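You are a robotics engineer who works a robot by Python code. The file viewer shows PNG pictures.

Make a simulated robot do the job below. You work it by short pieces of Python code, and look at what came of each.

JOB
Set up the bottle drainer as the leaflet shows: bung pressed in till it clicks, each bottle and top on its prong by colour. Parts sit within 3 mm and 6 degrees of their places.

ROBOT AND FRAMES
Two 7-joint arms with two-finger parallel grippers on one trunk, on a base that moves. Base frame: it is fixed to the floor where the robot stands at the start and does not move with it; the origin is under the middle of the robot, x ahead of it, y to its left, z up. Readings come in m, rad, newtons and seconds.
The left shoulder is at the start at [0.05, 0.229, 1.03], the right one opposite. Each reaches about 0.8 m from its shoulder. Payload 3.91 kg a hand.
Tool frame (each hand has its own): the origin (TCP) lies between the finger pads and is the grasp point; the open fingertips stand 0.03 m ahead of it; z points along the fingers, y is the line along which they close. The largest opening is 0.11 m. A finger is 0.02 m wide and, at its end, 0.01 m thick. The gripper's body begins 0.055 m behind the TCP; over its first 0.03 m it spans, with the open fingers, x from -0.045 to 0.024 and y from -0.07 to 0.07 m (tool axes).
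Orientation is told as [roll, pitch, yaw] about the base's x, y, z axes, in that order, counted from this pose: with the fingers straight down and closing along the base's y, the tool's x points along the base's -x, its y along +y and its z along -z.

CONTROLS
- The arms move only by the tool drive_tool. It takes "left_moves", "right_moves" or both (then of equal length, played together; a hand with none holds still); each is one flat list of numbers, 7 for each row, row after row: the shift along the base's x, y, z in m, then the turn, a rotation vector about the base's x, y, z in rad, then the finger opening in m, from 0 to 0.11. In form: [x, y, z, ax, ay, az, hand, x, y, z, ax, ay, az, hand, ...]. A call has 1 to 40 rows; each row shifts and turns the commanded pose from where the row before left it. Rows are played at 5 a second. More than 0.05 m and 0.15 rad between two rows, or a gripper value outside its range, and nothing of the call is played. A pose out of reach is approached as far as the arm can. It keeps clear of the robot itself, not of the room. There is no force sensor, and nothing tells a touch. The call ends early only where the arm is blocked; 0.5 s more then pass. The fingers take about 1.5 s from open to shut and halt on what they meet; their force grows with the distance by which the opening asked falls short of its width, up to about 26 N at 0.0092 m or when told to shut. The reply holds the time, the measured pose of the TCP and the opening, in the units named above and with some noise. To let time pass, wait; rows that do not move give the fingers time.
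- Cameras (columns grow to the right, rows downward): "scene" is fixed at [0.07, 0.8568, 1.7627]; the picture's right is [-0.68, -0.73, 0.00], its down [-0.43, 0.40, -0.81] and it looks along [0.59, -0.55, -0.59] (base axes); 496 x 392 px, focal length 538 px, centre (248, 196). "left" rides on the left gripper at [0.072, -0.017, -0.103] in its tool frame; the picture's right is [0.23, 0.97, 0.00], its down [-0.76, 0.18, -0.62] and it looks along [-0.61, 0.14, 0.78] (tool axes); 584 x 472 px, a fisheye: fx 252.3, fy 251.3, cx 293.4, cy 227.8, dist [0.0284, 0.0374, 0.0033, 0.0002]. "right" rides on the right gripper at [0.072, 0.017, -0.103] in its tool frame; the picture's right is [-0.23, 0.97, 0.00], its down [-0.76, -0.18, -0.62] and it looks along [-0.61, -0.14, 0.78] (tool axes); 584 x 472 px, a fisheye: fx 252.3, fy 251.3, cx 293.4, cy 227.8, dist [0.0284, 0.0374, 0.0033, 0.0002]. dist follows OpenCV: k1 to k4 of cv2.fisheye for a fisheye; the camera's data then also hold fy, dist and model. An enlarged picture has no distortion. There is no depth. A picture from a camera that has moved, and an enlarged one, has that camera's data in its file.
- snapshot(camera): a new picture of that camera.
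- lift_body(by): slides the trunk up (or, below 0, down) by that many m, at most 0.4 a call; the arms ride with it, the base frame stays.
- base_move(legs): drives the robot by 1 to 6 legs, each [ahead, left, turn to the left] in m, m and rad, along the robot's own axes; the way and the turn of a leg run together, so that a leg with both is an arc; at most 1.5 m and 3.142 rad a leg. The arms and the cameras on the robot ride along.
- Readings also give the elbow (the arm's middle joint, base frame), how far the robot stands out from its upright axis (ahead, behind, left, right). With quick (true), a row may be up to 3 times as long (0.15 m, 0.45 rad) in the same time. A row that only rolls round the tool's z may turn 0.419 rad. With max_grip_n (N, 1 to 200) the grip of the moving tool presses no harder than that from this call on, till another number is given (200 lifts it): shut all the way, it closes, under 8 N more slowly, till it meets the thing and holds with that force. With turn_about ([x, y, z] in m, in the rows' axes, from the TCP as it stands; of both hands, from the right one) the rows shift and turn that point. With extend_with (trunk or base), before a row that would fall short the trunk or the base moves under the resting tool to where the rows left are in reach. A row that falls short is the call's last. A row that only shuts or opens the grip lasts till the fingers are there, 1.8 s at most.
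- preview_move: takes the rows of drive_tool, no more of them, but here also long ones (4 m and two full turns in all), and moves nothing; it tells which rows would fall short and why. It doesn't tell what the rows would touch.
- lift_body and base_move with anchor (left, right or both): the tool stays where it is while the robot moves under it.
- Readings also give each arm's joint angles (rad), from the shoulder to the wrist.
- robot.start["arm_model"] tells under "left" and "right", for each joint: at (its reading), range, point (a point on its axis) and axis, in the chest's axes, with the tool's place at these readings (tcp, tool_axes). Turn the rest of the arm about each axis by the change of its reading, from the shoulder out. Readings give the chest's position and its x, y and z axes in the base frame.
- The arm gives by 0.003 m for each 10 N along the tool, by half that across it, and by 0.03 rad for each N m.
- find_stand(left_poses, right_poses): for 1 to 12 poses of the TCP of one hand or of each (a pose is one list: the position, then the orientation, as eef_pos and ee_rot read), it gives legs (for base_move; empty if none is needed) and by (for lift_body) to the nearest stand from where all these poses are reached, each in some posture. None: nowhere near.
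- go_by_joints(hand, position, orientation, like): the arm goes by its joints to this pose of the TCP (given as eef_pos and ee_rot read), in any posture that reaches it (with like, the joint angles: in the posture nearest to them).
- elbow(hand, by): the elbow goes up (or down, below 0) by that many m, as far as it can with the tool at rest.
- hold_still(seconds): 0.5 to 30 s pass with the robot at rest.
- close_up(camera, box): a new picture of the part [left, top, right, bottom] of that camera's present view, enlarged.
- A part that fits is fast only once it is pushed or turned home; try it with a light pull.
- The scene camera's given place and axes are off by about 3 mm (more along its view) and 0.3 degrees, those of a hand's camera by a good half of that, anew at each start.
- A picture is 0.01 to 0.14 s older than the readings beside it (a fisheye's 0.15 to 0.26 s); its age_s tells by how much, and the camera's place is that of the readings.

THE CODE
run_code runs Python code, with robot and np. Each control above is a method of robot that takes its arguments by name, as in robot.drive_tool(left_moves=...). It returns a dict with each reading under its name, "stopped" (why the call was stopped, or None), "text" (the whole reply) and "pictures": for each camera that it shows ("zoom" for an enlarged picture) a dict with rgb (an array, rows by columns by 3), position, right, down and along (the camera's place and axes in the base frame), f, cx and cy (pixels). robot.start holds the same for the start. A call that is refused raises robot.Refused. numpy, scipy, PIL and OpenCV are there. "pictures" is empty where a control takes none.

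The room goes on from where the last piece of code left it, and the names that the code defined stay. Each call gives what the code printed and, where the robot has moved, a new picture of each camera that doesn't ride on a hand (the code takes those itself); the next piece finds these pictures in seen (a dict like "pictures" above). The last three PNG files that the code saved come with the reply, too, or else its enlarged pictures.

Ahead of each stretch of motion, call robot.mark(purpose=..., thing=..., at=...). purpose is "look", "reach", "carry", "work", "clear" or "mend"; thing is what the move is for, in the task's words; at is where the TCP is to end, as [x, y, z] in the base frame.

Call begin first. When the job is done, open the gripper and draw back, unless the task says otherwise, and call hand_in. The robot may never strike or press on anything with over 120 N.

Request:
begin()

```text
The code runs in /workdir/runs/start0.
clock: 0.0
left_eef_pos: [0.3236, 0.2621, 1.1437]
left_ee_rot: [0.0, -0.001, 0.0]
left_gripper_width: 0.11
left_joint angles: [-0.147, 2.34, 0.773, 1.801, -0.675, 1.796, -2.428]
left_elbow: [0.0959, 0.4434, 1.2483]
right_eef_pos: [0.4752, -0.0505, 1.0604]
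right_ee_rot: [0.0, -0.001, -0.001]
right_gripper_width: 0.1099
right_joint angles: [1.848, 0.246, -1.25, 1.293, -1.4, 2.011, -2.012]
right_elbow: [0.3424, -0.2856, 1.1213]
trunk travel left (down, up): [-0.25, 0.253]
robot x, y, heading: [0.0013, 0.0017, -0.003]
stands out: [0.521, 0.295, 0.516, 0.356]
chest position: [0.0002, 0.0005, 1.0294]
chest axes: [[1.0, 0.0, 0.0], [0.0, 1.0, 0.0], [0.0, 0.0, 1.0]]
at 0 s; pictures: scene
```

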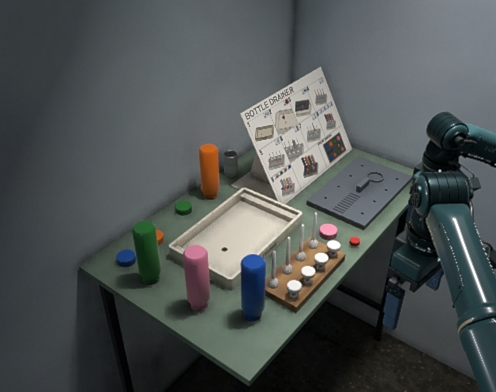

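```python
from PIL import Image
import json
def save(p,name,scale=1):
    im=Image.fromarray(p['rgb'])
    if scale!=1: im=im.resize((int(im.width*scale),int(im.height*scale)),Image.LANCZOS)
    im.save(name)
print(robot.start.keys())
print(robot.start['text'])
for k,v in robot.start['pictures']['scene'].items():
    if k!='rgb': print(k,v)
print(robot.start['arm_model'])
r=robot.close_up(camera='scene',box=[235,62,360,207]); z1=r['pictures']['zoom']; save(z1,'a.png')
print(z1['rgb'].shape,{k:v for k,v in z1.items() if k!='rgb'})
r=robot.close_up(camera='scene',box=[260,195,380,315]); z2=r['pictures']['zoom']; save(z2,'b.png')
r=robot.close_up(camera='scene',box=[295,140,425,240]); z3=r['pictures']['zoom']; save(z3,'c.png')
```

```text
dict_keys(['stopped', 'text', 'clock', 'left_eef_pos', 'left_ee_rot', 'left_gripper_width', 'left_joint angles', 'left_elbow', 'right_eef_pos', 'right_ee_rot', 'right_gripper_width', 'right_joint angles', 'right_elbow', 'trunk travel left (down, up)', 'robot x, y, heading', 'stands out', 'chest position', 'chest axes', 'pictures', 'arm_model'])
clock: 0.0
left_eef_pos: [0.3236, 0.2621, 1.1437]
left_ee_rot: [0.0, -0.001, 0.0]
left_gripper_width: 0.11
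left_joint angles: [-0.147, 2.34, 0.773, 1.801, -0.675, 1.796, -2.428]
left_elbow: [0.0959, 0.4434, 1.2483]
right_eef_pos: [0.4752, -0.0505, 1.0604]
right_ee_rot: [0.0, -0.001, -0.001]
right_gripper_width: 0.1099
right_joint angles: [1.848, 0.246, -1.25, 1.293, -1.4, 2.011, -2.012]
right_elbow: [0.3424, -0.2856, 1.1213]
trunk travel left (down, up): [-0.25, 0.253]
robot x, y, heading: [0.0013, 0.0017, -0.003]
stands out: [0.521, 0.295, 0.516, 0.356]
chest position: [0.0002, 0.0005, 1.0294]
chest axes: [[1.0, 0.0, 0.0], [0.0, 1.0, 0.0], [0.0, 0.0, 1.0]]
position [0.07   0.8568 1.7627]
right [-0.6844 -0.7291  0.    ]
down [-0.4311  0.4046 -0.8065]
along [ 0.588  -0.5519 -0.5912]
f 538.5
cx 248.0
cy 196.0
age_s 0.041
{'left': {'at': [-0.14643, 2.34118, 0.7737, 1.80188, -0.67597, 1.79629, -2.42793], 'range': [[-1.15192, 2.96706], [-0.40143, 2.56563], [-2.56563, 2.56563], [0.03491, 2.51327], [-2.86234, 2.86234], [-2.00713, 2.00713], [-3.00197, 3.00197]], 'point': [[0.05, 0.1646, 0.0], [0.05, 0.229, 0.0], [0.0594, 0.2957, 0.0641], [0.0971, 0.4418, 0.2214], [0.1734, 0.3922, 0.2581], [0.3237, 0.2621, 0.3037], [0.3237, 0.2621, 0.2487]], 'axis': [[0.0, -1.0, 0.0], [0.9893, 0.0, -0.1459], [-0.1016, -0.7177, -0.6889], [0.6164, 0.4981, -0.6099], [-0.7368, 0.638, -0.2236], [0.6546, 0.756, 0.0], [0.0, 0.0001, 1.0]], 'slides': [False, False, False, False, False, False, False], 'tcp': [0.3237, 0.2621, 0.1137], 'tool_axes': [[-1.0, 0.0, 0.0], [0.0, 1.0, -0.0001], [0.0, -0.0001, -1.0]]}, 'right': {'at': [1.84778, 0.24574, -1.25018, 1.29259, -1.39958, 2.00992, -2.01254], 'range': [[-1.15192, 2.96706], [-0.40143, 2.56563], [-2.56563, 2.56563], [0.03491, 2.51327], [-2.86234, 2.86234], [-2.00713, 2.00713], [-3.00197, 3.00197]], 'point': [[0.05, -0.1646, 0.0], [0.05, -0.229, 0.0], [0.1368, -0.2516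, 0.0247], [0.3419, -0.286, 0.0896], [0.3963, -0.2172, 0.1335], [0.4752, -0.0503, 0.2202], [0.4752, -0.0503, 0.1652]], 'axis': [[0.0, -1.0, 0.0], [0.2735, 0.0, -0.9619], [0.933, -0.2433, 0.2653], [-0.3333, -0.3057, 0.8919], [0.387, 0.8183, 0.4251], [-0.904, 0.4276, -0.0001], [0.0001, -0.0001, -1.0]], 'slides': [False, False, False, False, False, False, False], 'tcp': [0.4752, -0.0503, 0.0302], 'tool_axes': [[-1.0, 0.0001, -0.0001], [0.0001, 1.0, -0.0001], [0.0001, -0.0001, -1.0]]}}
(392, 496, 3) {'position': array([0.07  , 0.8568, 1.7627]), 'right': array([-0.6844, -0.7291,  0.    ]), 'down': array([-0.4311,  0.4046, -0.8065]), 'along': array([ 0.588 , -0.5519, -0.5912]), 'f': 1455.8, 'cx': 114.2, 'cy': 362.3, 'age_s': 0.041}
at 0 s; pictures: a.png, b.png, c.png
```

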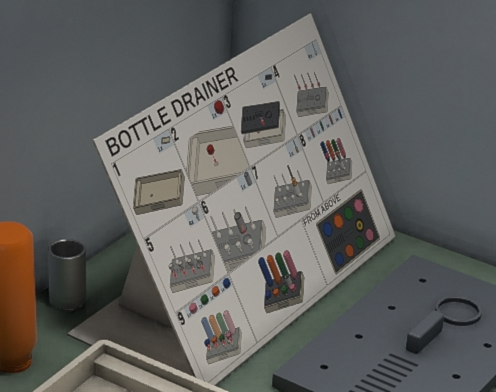

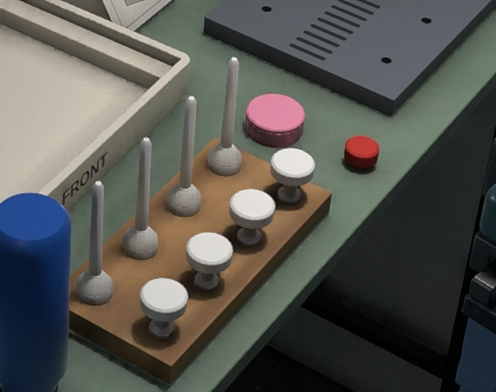

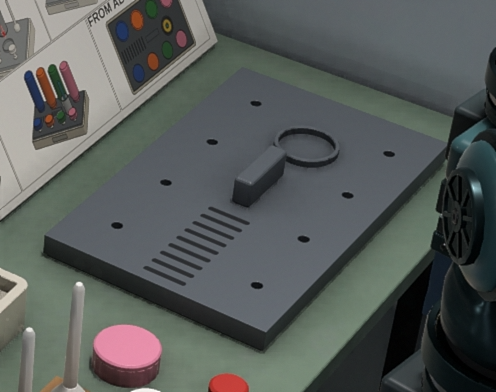

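```python
def zoom(box,name=None,cam='scene',scale=2):
    z=robot.close_up(camera=cam,box=box)['pictures']['zoom']
    if name: save(z,name,scale)
    return z
za=zoom([240,90,320,153],'a.png'); zb=zoom([285,65,365,128],'b.png'); zc=zoom([255,130,335,205],'c.png')
```

```text
at 0 s; pictures: a.png, b.png, c.png
```

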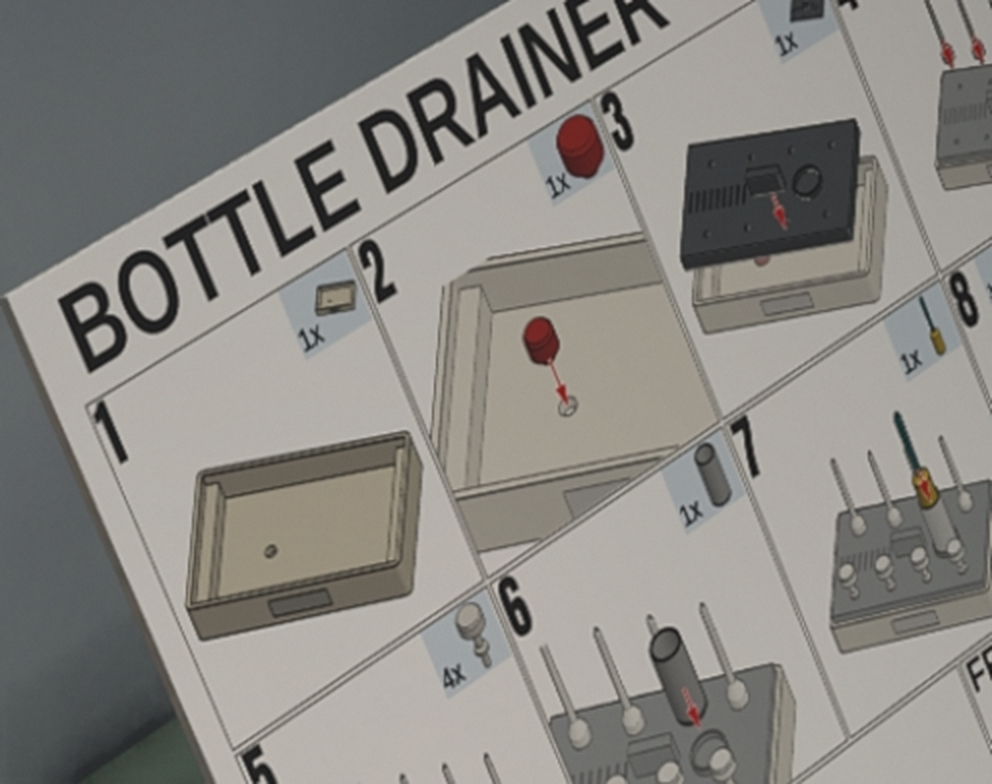

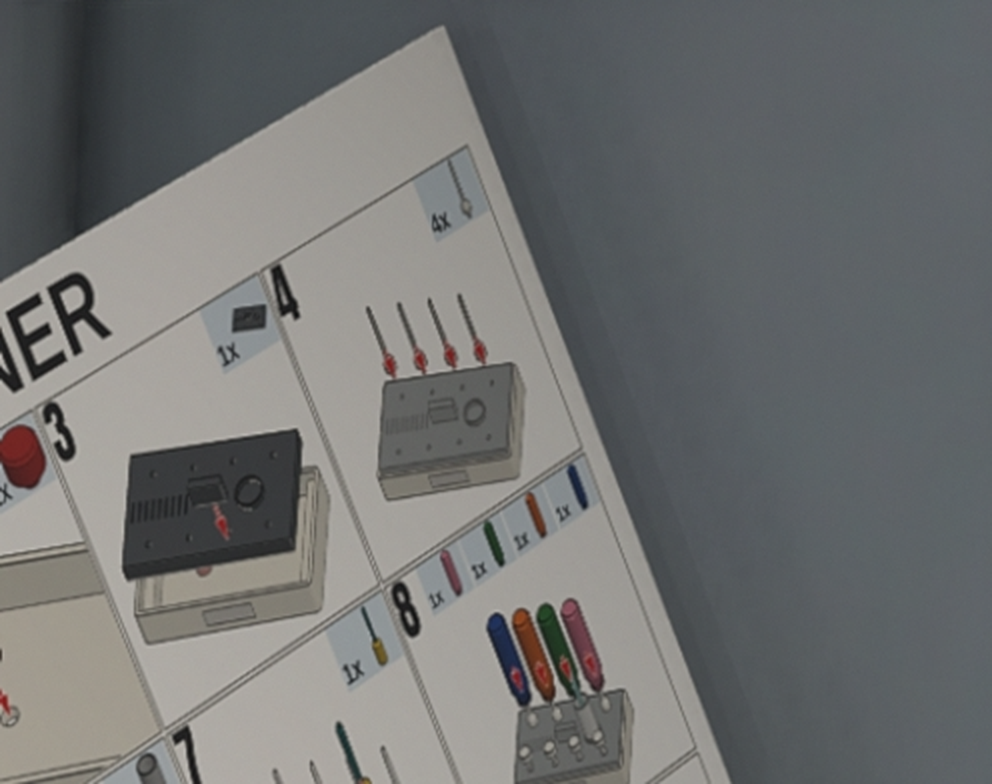

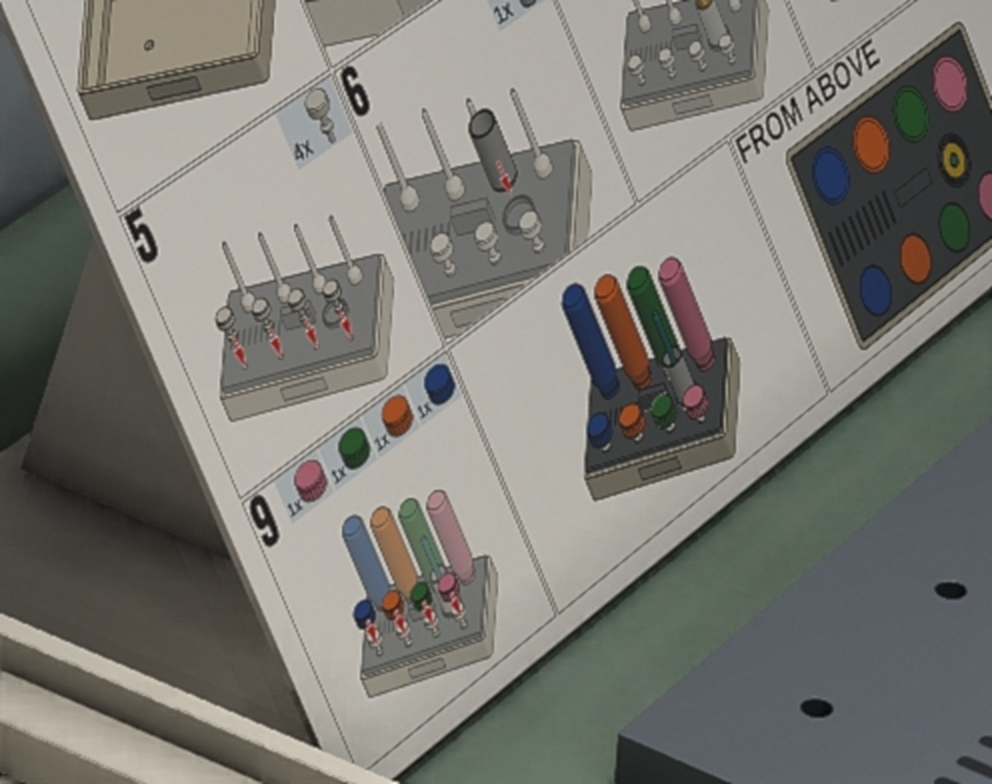

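```python
zd=zoom([295,105,365,180],'a.png')
L=robot.snapshot(camera='left')['pictures']['left']; R=robot.snapshot(camera='right')['pictures']['right']
save(L,'b.png',1.5); save(R,'c.png',1.5)
print({k:v for k,v in L.items() if k!='rgb'});print({k:v for k,v in R.items() if k!='rgb'})
```

```text
{'position': array([0.2515, 0.2438, 1.2472]), 'right': array([-2.275e-01,  9.737e-01, -4.000e-04]), 'down': array([0.7627, 0.1785, 0.6217]), 'along': array([ 0.6055,  0.1411, -0.7833]), 'f': 252.3, 'cx': 293.4, 'cy': 227.8, 'fy': 251.3, 'dist': array([0.0284, 0.0374, 0.0033, 0.0002]), 'model': 'fisheye', 'age_s': 0.161}
{'position': array([ 0.4029, -0.0342,  1.1656]), 'right': array([ 2.270e-01,  9.739e-01, -7.000e-04]), 'down': array([ 0.7615, -0.1771,  0.6235]), 'along': array([ 0.6071, -0.1421, -0.7818]), 'f': 252.3, 'cx': 293.4, 'cy': 227.8, 'fy': 251.3, 'dist': array([0.0284, 0.0374, 0.0033, 0.0002]), 'model': 'fisheye', 'age_s': 0.19}
at 0 s; pictures: a.png, b.png, c.png
```

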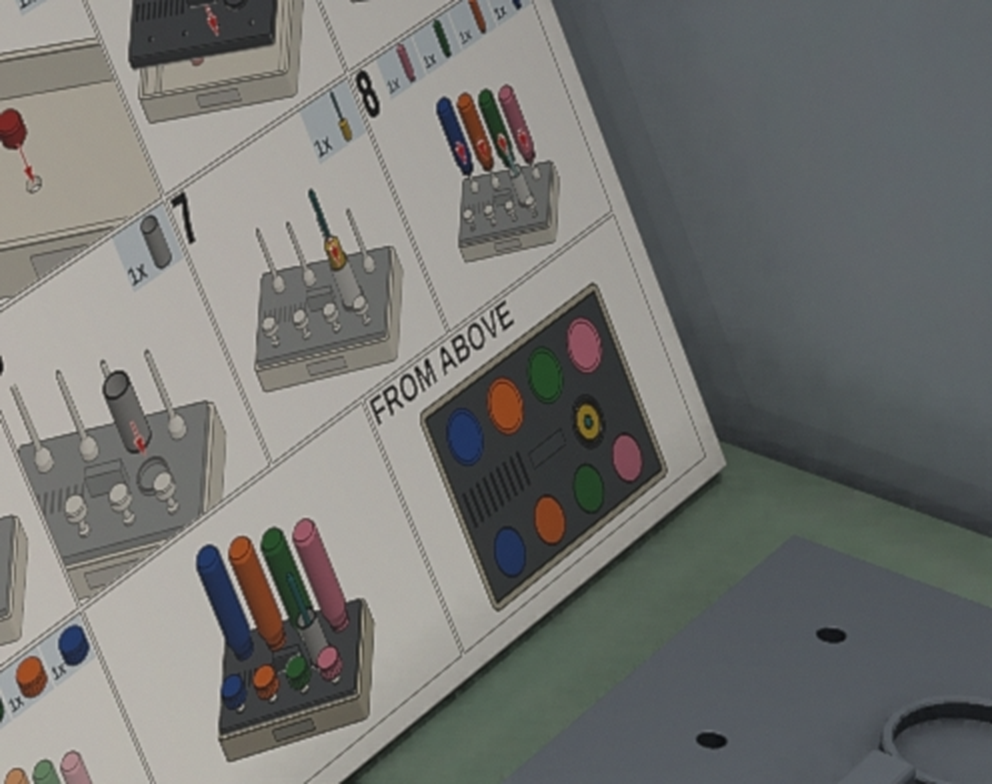

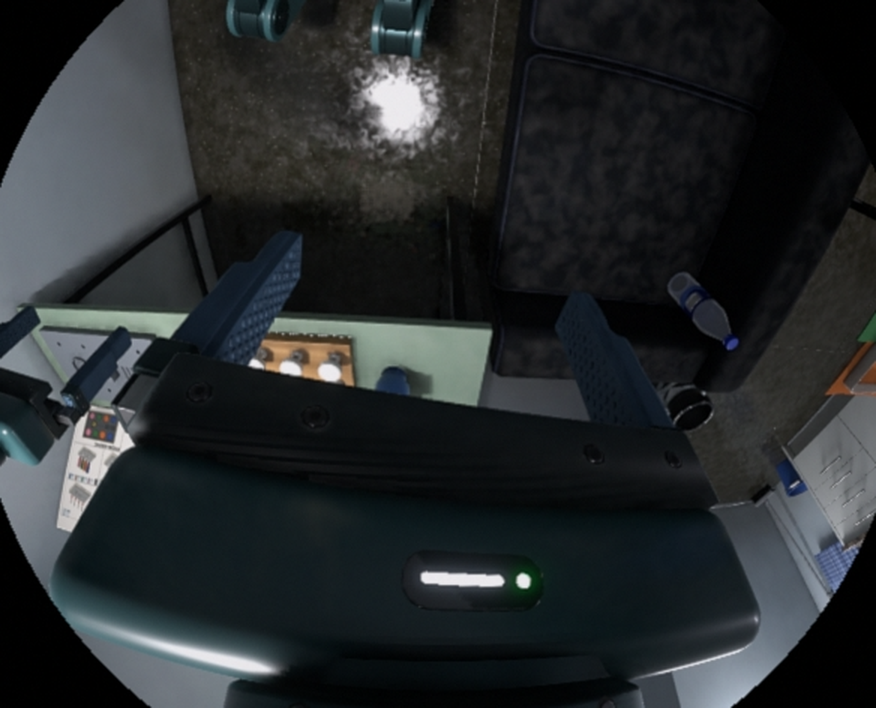

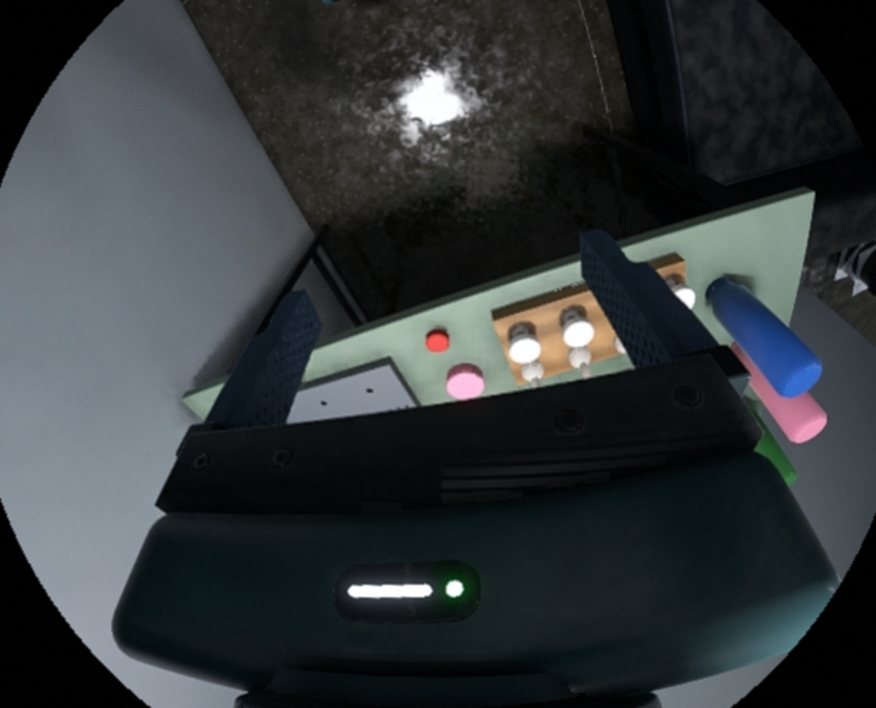

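```python
ze=zoom([160,130,280,225],'a.png'); zf=zoom([75,200,225,320],'b.png'); zg=zoom([160,180,310,298],'c.png')
```

```text
at 0 s; pictures: a.png, b.png, c.png
```

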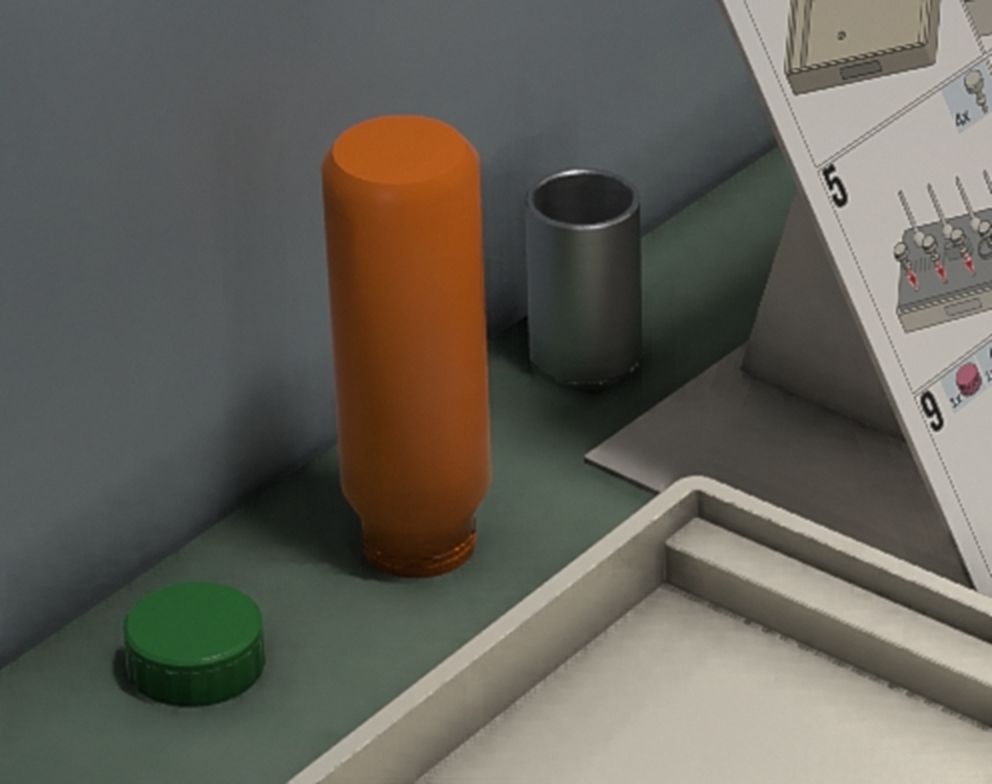

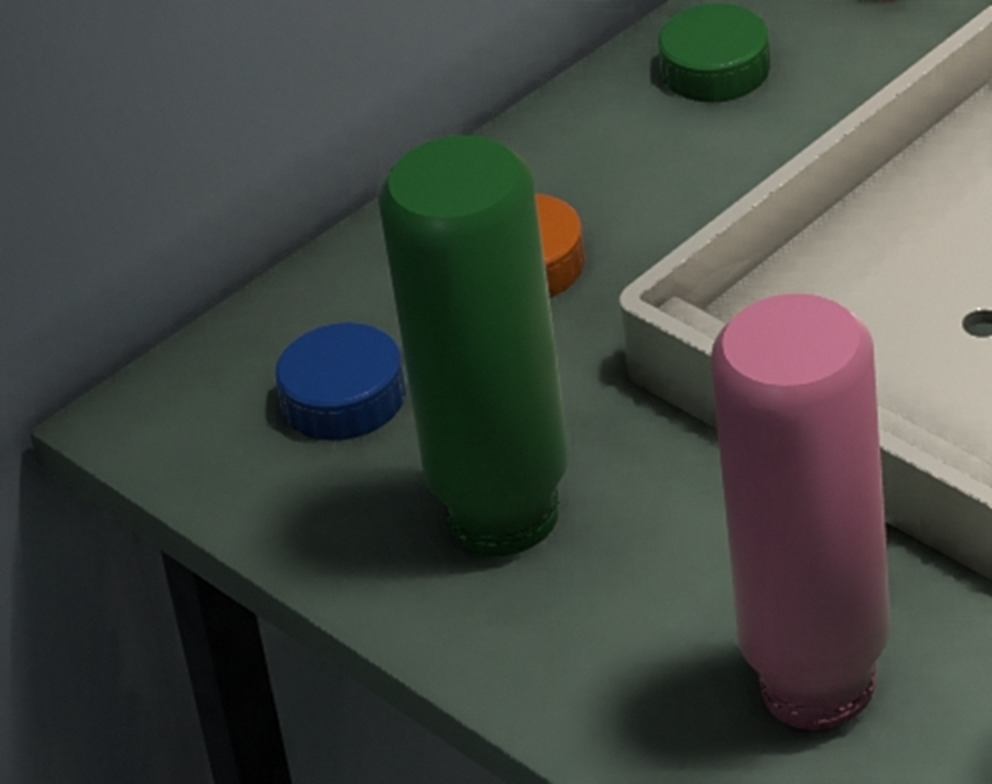

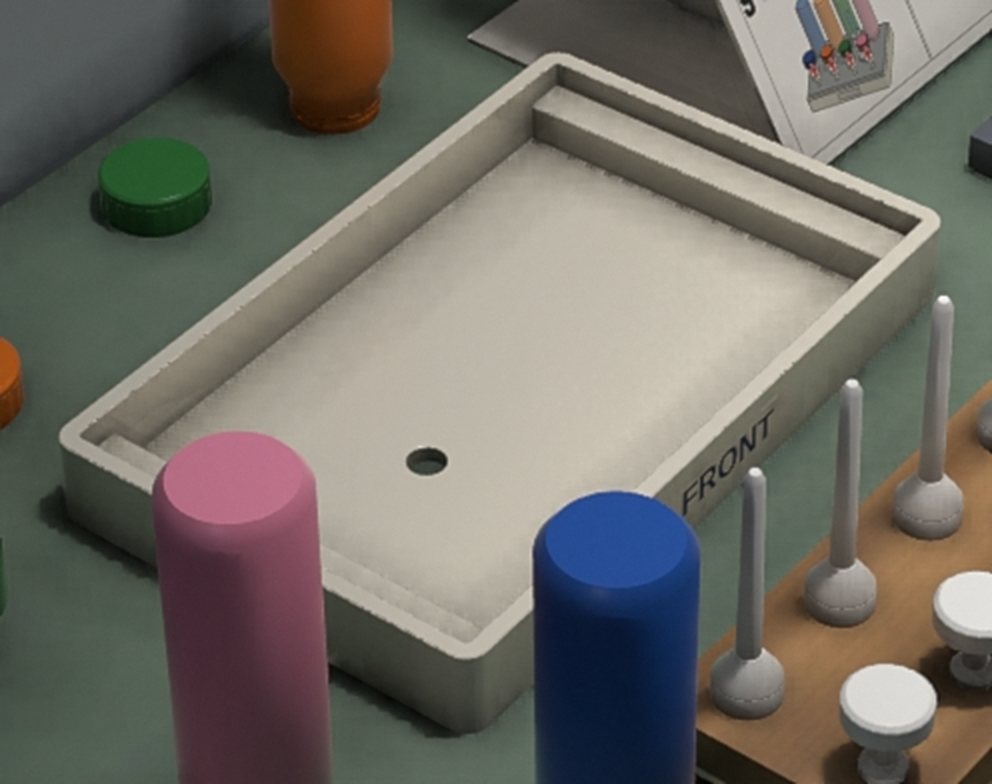

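```python
import cv2
def ray(p,u,v):
    if p.get('model')=='fisheye':
        x=(u-p['cx'])/p['f']; y=(v-p['cy'])/p['fy']
        td=np.hypot(x,y); th=td; k=p['dist']
        for i in range(20):
            th=td/(1+k[0]*th**2+k[1]*th**4+k[2]*th**6+k[3]*th**8) if i==0 else th-(th*(1+k[0]*th**2+k[1]*th**4+k[2]*th**6+k[3]*th**8)-td)/(1+3*k[0]*th**2+5*k[1]*th**4+7*k[2]*th**6+9*k[3]*th**8)
        s=np.sin(th)/max(td,1e-9)
        d=x*s*np.array(p['right'])+y*s*np.array(p['down'])+np.cos(th)*np.array(p['along'])
    else:
        d=(u-p['cx'])/p['f']*np.array(p['right'])+(v-p['cy'])/p.get('fy',p['f'])*np.array(p['down'])+np.array(p['along'])
    return np.array(p['position'],float),d/np.linalg.norm(d)
def proj(p,X):
    X=np.asarray(X,float); d=X-np.array(p['position'])
    x=d@np.array(p['right']); y=d@np.array(p['down']); z=d@np.array(p['along'])
    if p.get('model')=='fisheye':
        r=np.hypot(x,y); th=np.arctan2(r,z); k=p['dist']
        td=th*(1+k[0]*th**2+k[1]*th**4+k[2]*th**6+k[3]*th**8)
        return np.stack([p['cx']+p['f']*td*x/r,p['cy']+p['fy']*td*y/r],-1)
    return np.stack([p['cx']+p['f']*x/z,p['cy']+p.get('fy',p['f'])*y/z],-1)
def onz(p,u,v,z):
    o,d=ray(p,u,v); return o+d*(z-o[2])/d[2]
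def tri(*rays):
    A=np.zeros((3,3));b=np.zeros(3)
    for o,d in rays:
        M=np.eye(3)-np.outer(d,d);A+=M;b+=M@o
    X=np.linalg.solve(A,b)
    return X,[float(np.linalg.norm(np.cross(X-o,d))) for o,d in rays]
np.set_printoptions(precision=4,suppress=True,linewidth=150)
zr1=zoom([250,170,400,280],'a.png','right'); print({k:v for k,v in zr1.items() if k!='rgb'},zr1['rgb'].shape)
zl1=zoom([0,170,130,360],'b.png','left')
zr2=zoom([390,110,570,340],'c.png','right')
```

```text
{'position': array([ 0.4029, -0.0342,  1.1656]), 'right': array([ 0.227 ,  0.9739, -0.0007]), 'down': array([ 0.7615, -0.1771,  0.6235]), 'along': array([ 0.6071, -0.1421, -0.7818]), 'f': 926.2, 'cx': 163.3, 'cy': 303.3, 'age_s': 0.19} (584, 584, 3)
at 0 s; pictures: a.png, b.png, c.png
```

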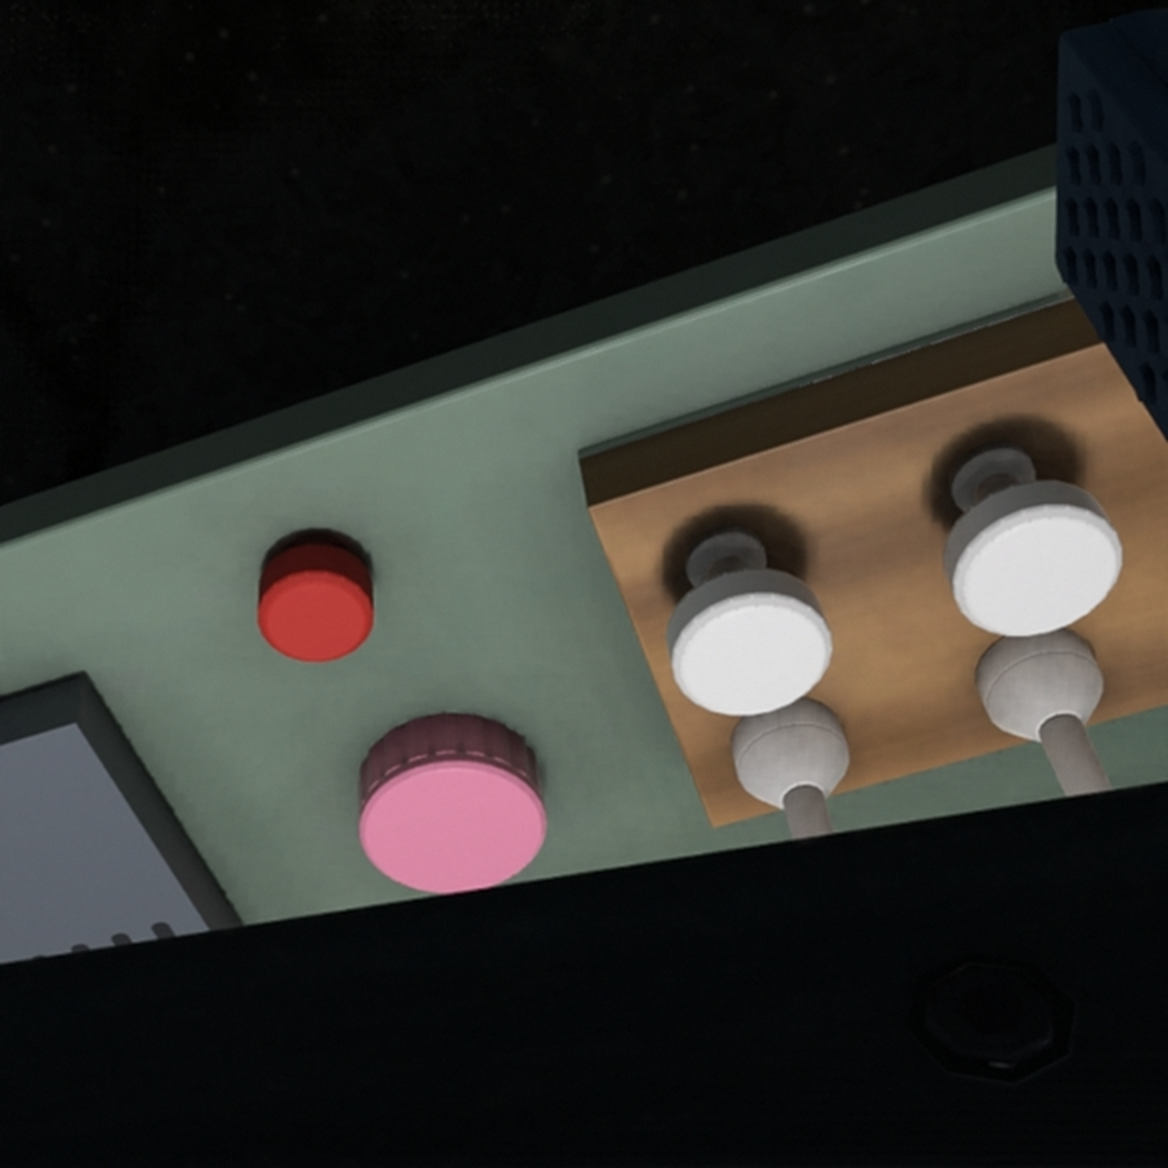

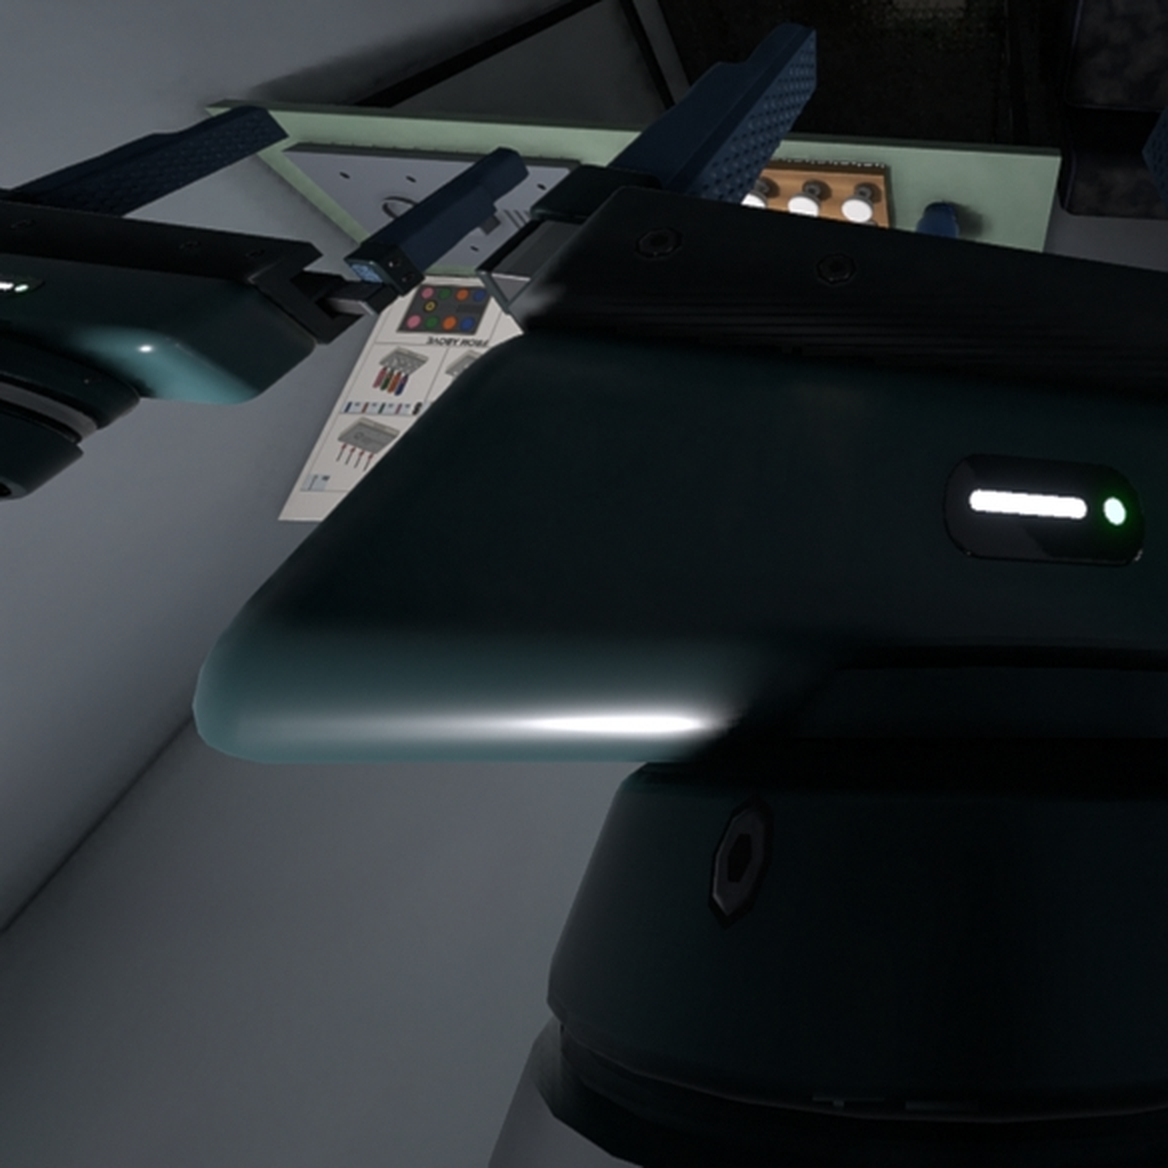

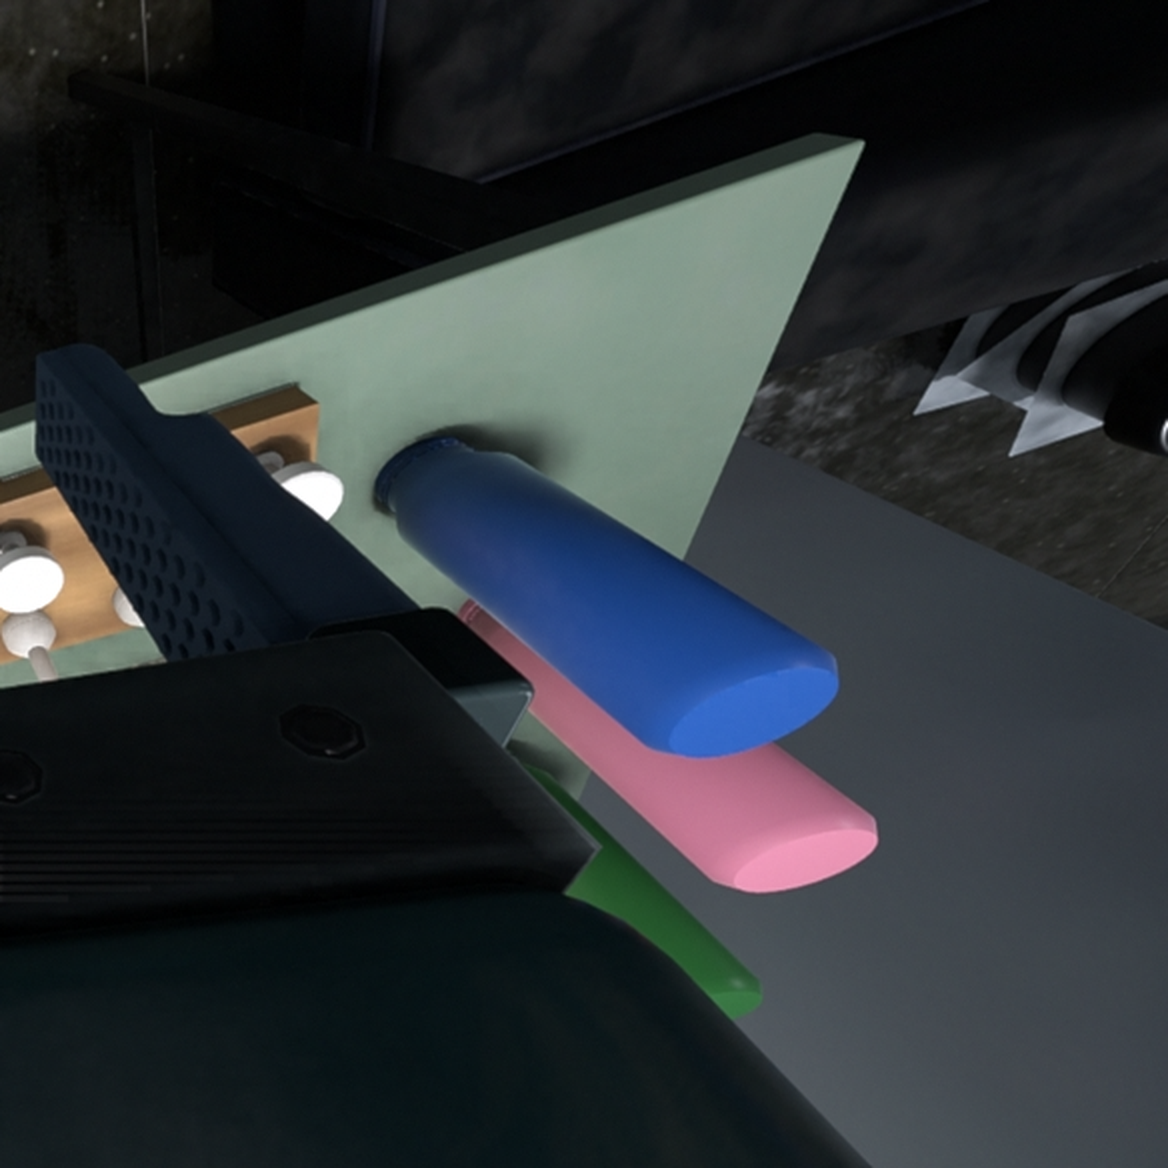

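```python
def P(z,u,v,s=2): return ray(z,(u+0.5)/s-0.5,(v+0.5)/s-0.5)
for n,a,b in [('bung',(362,148),(316,616)),('pinkcap',(275.5,112),(453,827)),('s4',(292,163),(752,654)),('s3',(252,204),(1036,570)),('wood',(331,194),(589,507)),('deck',(392,97),(77,723))]:
    print(n,tri(P(z2,*a,1),P(zr1,*b)))
print('bluetop',tri(P(zg,615,540),P(zr2,752,712)))
print('pinktop',tri(P(zg,236,478),P(zr2,805,860)))
S=robot.start['pictures']['scene']
print('corner',tri(P(S,249,379,1),P(zr2,864,142)))
```

```text
bung (array([ 0.673 , -0.1003,  0.8161]), [0.0026975087125304326, 0.0026975087125304946])
pinkcap (array([ 0.7483, -0.0808,  0.8195]), [0.0023131394872477136, 0.0023131394872476074])
s4 (array([ 0.6716, -0.0032,  0.8588]), [0.002268463734234653, 0.002268463734234436])
s3 (array([0.6616, 0.0559, 0.8596]), [0.0020458194025750626, 0.002045819402575027])
wood (array([ 0.6516, -0.0318,  0.8222]), [0.0025650704146479926, 0.002565070414647991])
deck (array([ 0.6919, -0.1662,  0.8201]), [0.0010929896292451273, 0.0010929896292451065])
bluetop (array([0.681 , 0.2699, 0.9712]), [0.0022421636180551103, 0.002242163618054935])
pinktop (array([0.788 , 0.3404, 0.9715]), [0.0025191814601732737, 0.0025191814601734424])
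corner (array([0.5586, 0.3959, 0.8037]), [0.000605385062955115, 0.0006053850629552339])
at 0 s; pictures: none, as the robot has not moved
```

```python
def mosaic():
    out=[]
    for x0 in range(70,420,78):
        for y0 in range(50,390,60):
            box=[x0,y0,min(x0+83,496),min(y0+65.6,392)]
            box=[x0,int(min(y0,392-66)),x0+83,int(min(y0,392-66))+66]
            out.append(robot.close_up(camera='scene',box=box)['pictures']['zoom'])
    return out
def ortho(pics,z,xr,yr,res,grid=0.05):
    # image: up = +x, left = +y
    xs=np.arange(xr[1],xr[0],-res); ys=np.arange(yr[1],yr[0],-res)
    X,Y=np.meshgrid(xs,ys,indexing='ij')
    Pts=np.stack([X,Y,np.full_like(X,z)],-1)
    img=np.zeros(X.shape+(3,),np.uint8)
    for p in pics:
        uv=proj(p,Pts).astype(np.float32); h,w=p['rgb'].shape[:2]
        m=(uv[...,0]>=0)&(uv[...,0]<=w-1)&(uv[...,1]>=0)&(uv[...,1]<=h-1)&(((Pts-p['position'])@p['along'])>0)
        r=cv2.remap(p['rgb'],uv[...,0],uv[...,1],cv2.INTER_LINEAR)
        img[m]=r[m]
    if grid:
        ov=img.copy()
        for x in np.arange(np.ceil(xr[0]/grid)*grid,xr[1],grid):
            i=int(round((xr[1]-x)/res)); cv2.line(ov,(0,i),(img.shape[1],i),(255,255,0),1); cv2.putText(img,'%.3f'%x,(2,i-2),0,0.4,(255,255,0),1);cv2.putText(ov,'%.3f'%x,(2,i-2),0,0.4,(255,255,0),1)
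        for y in np.arange(np.ceil(yr[0]/grid)*grid,yr[1],grid):
            j=int(round((yr[1]-y)/res)); cv2.line(ov,(j,0),(j,img.shape[0]),(255,255,0),1); cv2.putText(img,'%.3f'%y,(j+2,10),0,0.35,(255,255,0),1);cv2.putText(ov,'%.3f'%y,(j+2,10),0,0.35,(255,255,0),1)
        img=cv2.addWeighted(img,0.75,ov,0.25,0)
    return img
M0=mosaic()
Image.fromarray(ortho([S]+M0,0.802,(0.5,1.3),(-0.65,0.55),0.001)).save('a.png')
def bigview(pics,base,box,s):
    us=np.arange(box[0],box[2],1/s); vs=np.arange(box[1],box[3],1/s)
    U,V=np.meshgrid(us,vs)
    D=((U-base['cx'])/base['f'])[...,None]*base['right']+((V-base['cy'])/base['f'])[...,None]*base['down']+base['along']+base['position']
    img=np.zeros(U.shape+(3,),np.uint8)
    for p in pics:
        uv=proj(p,D).astype(np.float32); h,w=p['rgb'].shape[:2]
        m=(uv[...,0]>=0)&(uv[...,0]<=w-1)&(uv[...,1]>=0)&(uv[...,1]<=h-1)
        r=cv2.remap(p['rgb'],uv[...,0],uv[...,1],cv2.INTER_LINEAR); img[m]=r[m]
    return img
Image.fromarray(bigview([S]+M0,S,[70,55,430,392],4)).save('b.png')
```

```text
at 0 s; pictures: a.png, b.png
```

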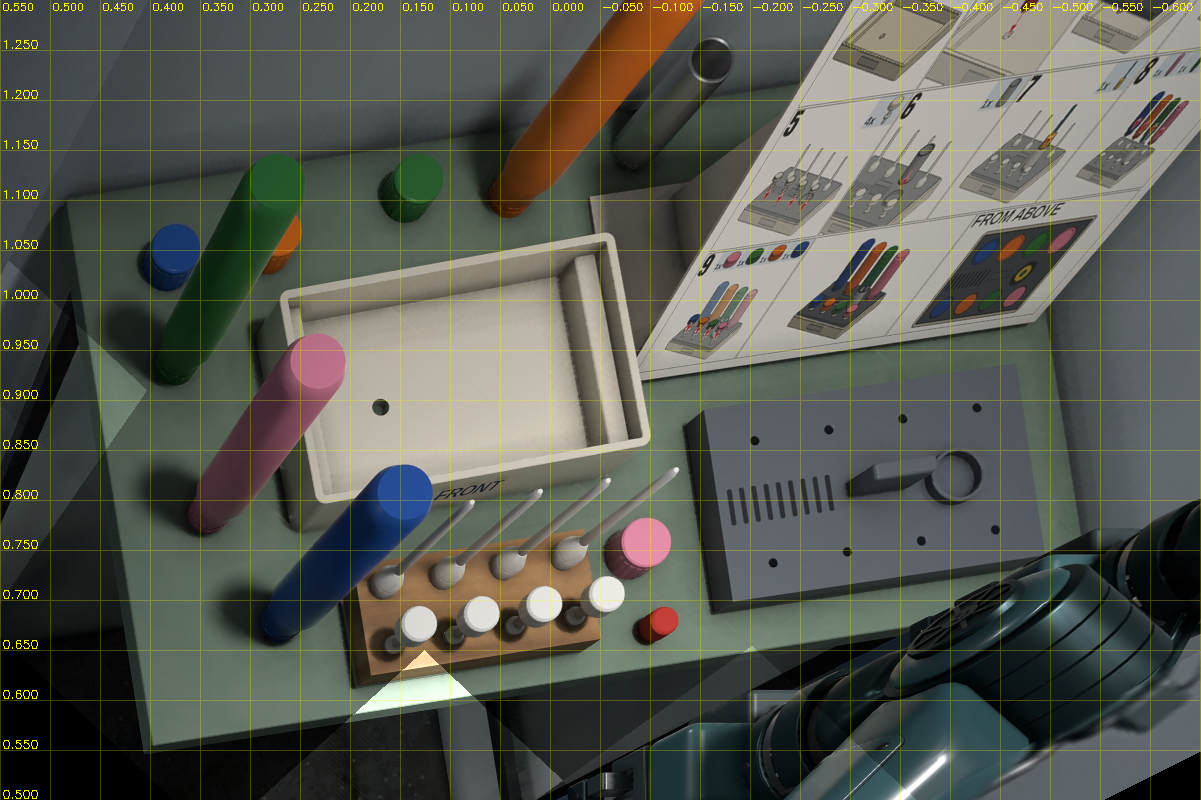

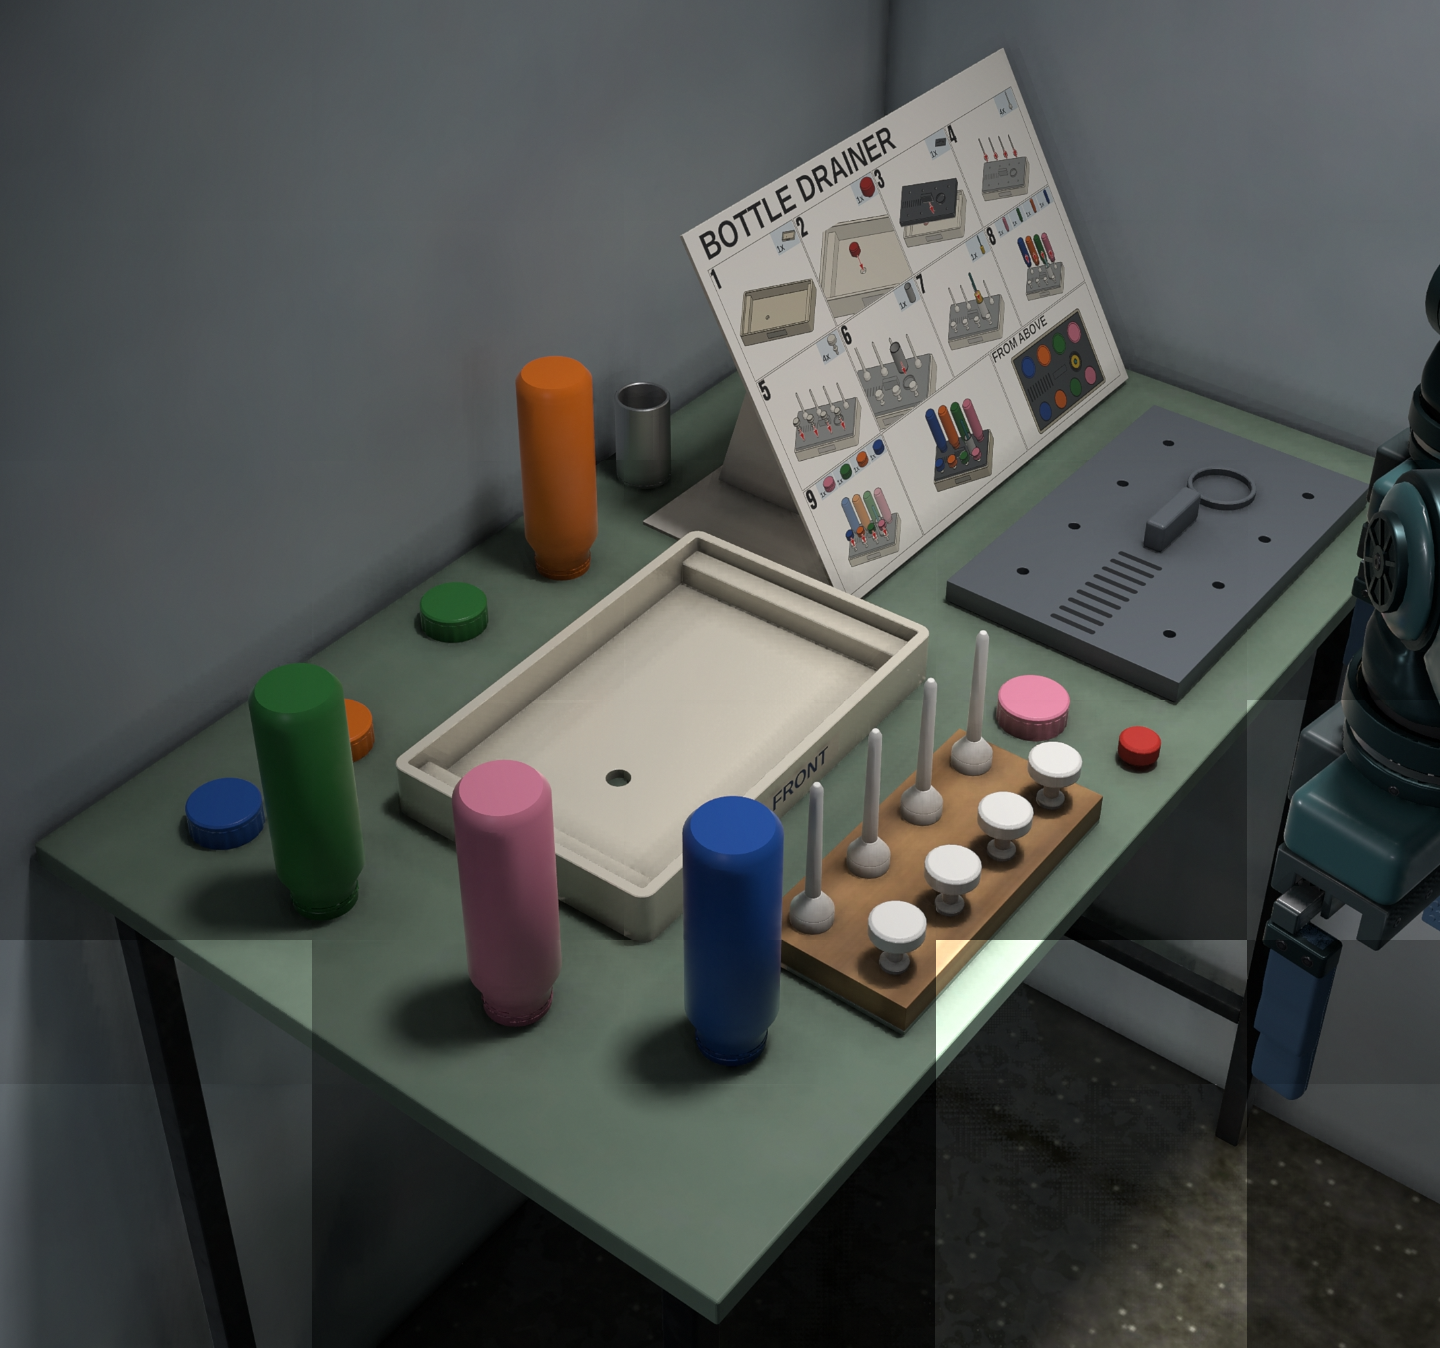

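```python
import time
for i in range(4):
    r=robot.snapshot(camera='right'); p=r['pictures']['right']
    print(r.get('right_eef_pos'),r.get('right_ee_rot'),p['position'],p['along'],r.get('clock'))
print(r['text'])
zb1=zoom([120,0,330,110],'a.png','left')
print({k:v for k,v in zb1.items() if k!='rgb'})
print([m for m in dir(robot) if not m.startswith('_')])
import inspect
for m in ['drive_tool','preview_move','find_stand','go_by_joints','base_move','lift_body','mark','elbow']:
    try: print(m,inspect.signature(getattr(robot,m)),getattr(robot,m).__doc__)
    except Exception as e: print(m,e)
```

```text
None None [ 0.4029 -0.0342  1.1656] [ 0.6071 -0.1421 -0.7818] None
None None [ 0.4029 -0.0342  1.1656] [ 0.6071 -0.1421 -0.7818] None
None None [ 0.4029 -0.0342  1.1656] [ 0.6071 -0.1421 -0.7818] None
None None [ 0.4029 -0.0342  1.1656] [ 0.6071 -0.1421 -0.7818] None
taken
{'position': array([0.2515, 0.2438, 1.2472]), 'right': array([-0.2275,  0.9737, -0.0004]), 'down': array([0.7627, 0.1785, 0.6217]), 'along': array([ 0.6055,  0.1411, -0.7833]), 'f': 468.2, 'cx': 494.7, 'cy': 736.4, 'age_s': 0.161}
['Refused', 'start']
drive_tool (**given) None
preview_move (**given) None
find_stand (**given) None
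go_by_joints (**given) None
base_move (**given) None
lift_body (**given) None
mark (**given) None
elbow (**given) None
at 0 s; pictures: a.png
```

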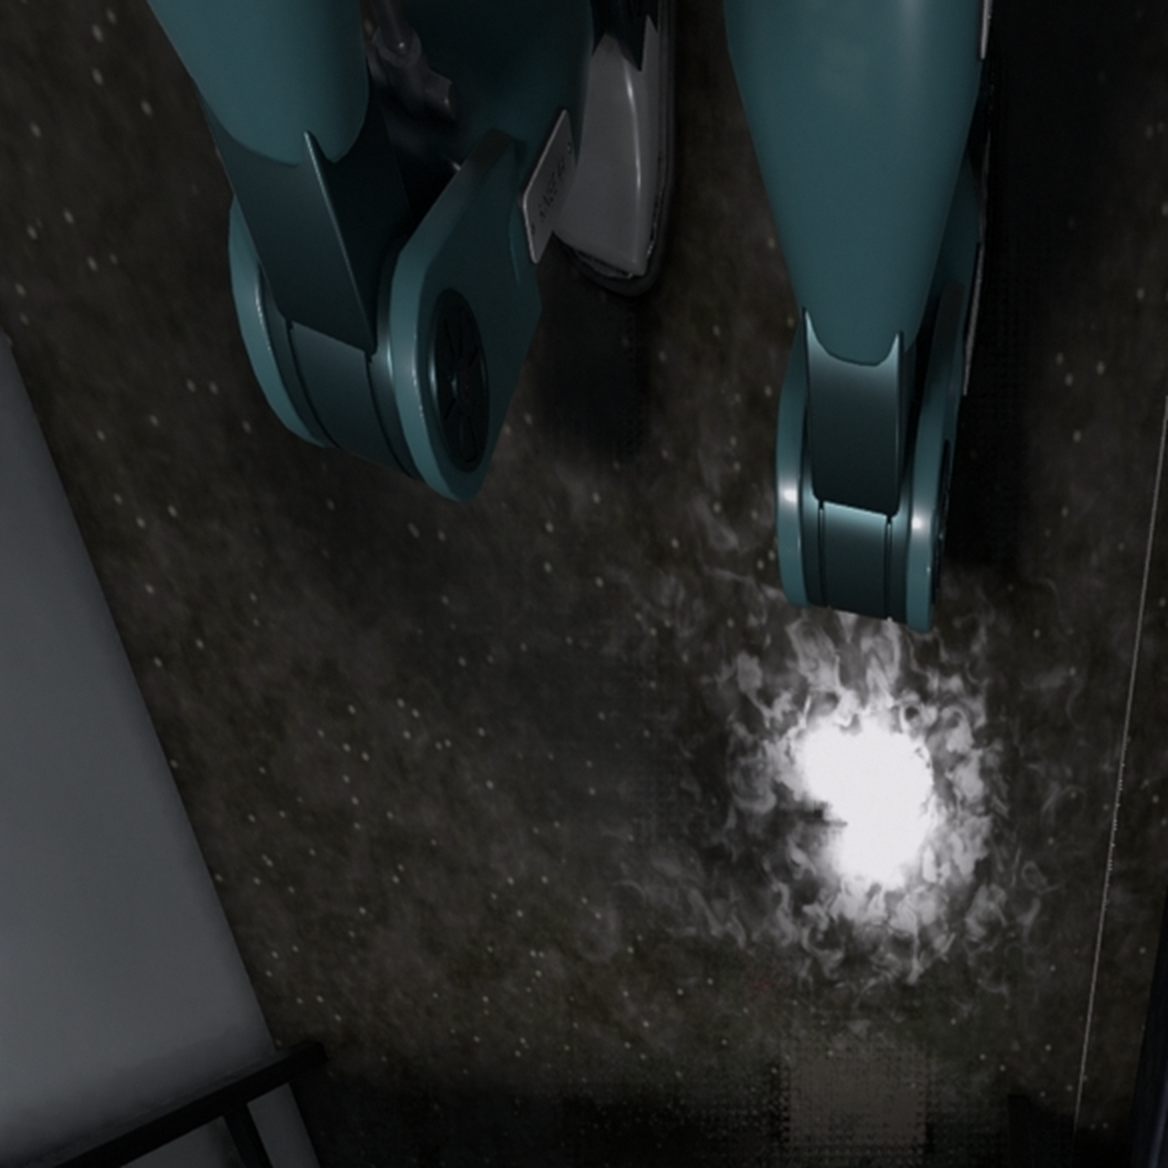

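```python
TH=np.radians(8.8)
def fs(**k):
    try:
        r=robot.find_stand(**k); print(r['text']); return r
    except robot.Refused as e: print('refused',e)
fs(right_poses=[[0.673,-0.10,0.83,0,0,TH],[0.885,0.178,0.84,0,0,TH]])
fs(right_poses=[[1.15,-0.085,0.88,0,0,TH]])
fs(right_poses=[[1.15,-0.085,0.88,0,-0.5,TH]])
fs(left_poses=[[1.10,0.145,0.83,0,0,TH]])
fs(right_poses=[[0.673,-0.10,0.83,0,0,TH],[0.885,0.178,0.84,0,0,TH],[0.805,-0.315,0.85,0,0,TH+1.57],[0.9,0.12,0.88,0,0,TH+1.57],[0.97,0.02,0.95,0,0,TH],[0.94,0.24,0.95,0,0,TH],[0.64,0.16,0.87,0,0,TH]])
```

```text
legs: [[0.225, 0.075, 0.0], [0.0, 0.0, 1.047]]
by: 0.0
legs: [[0.45, -0.15, 0.0], [0.0, 0.0, 1.571]]
by: 0.0
legs: [[0.45, -0.075, 0.0], [0.0, 0.0, 0.524]]
by: 0.0
legs: [[0.45, -0.075, 0.0], [0.0, 0.0, -1.047]]
by: -0.1
legs: [[0.3, 0.075, 0.0], [0.0, 0.0, 1.047]]
by: 0.2
at 0 s; pictures: scene
```

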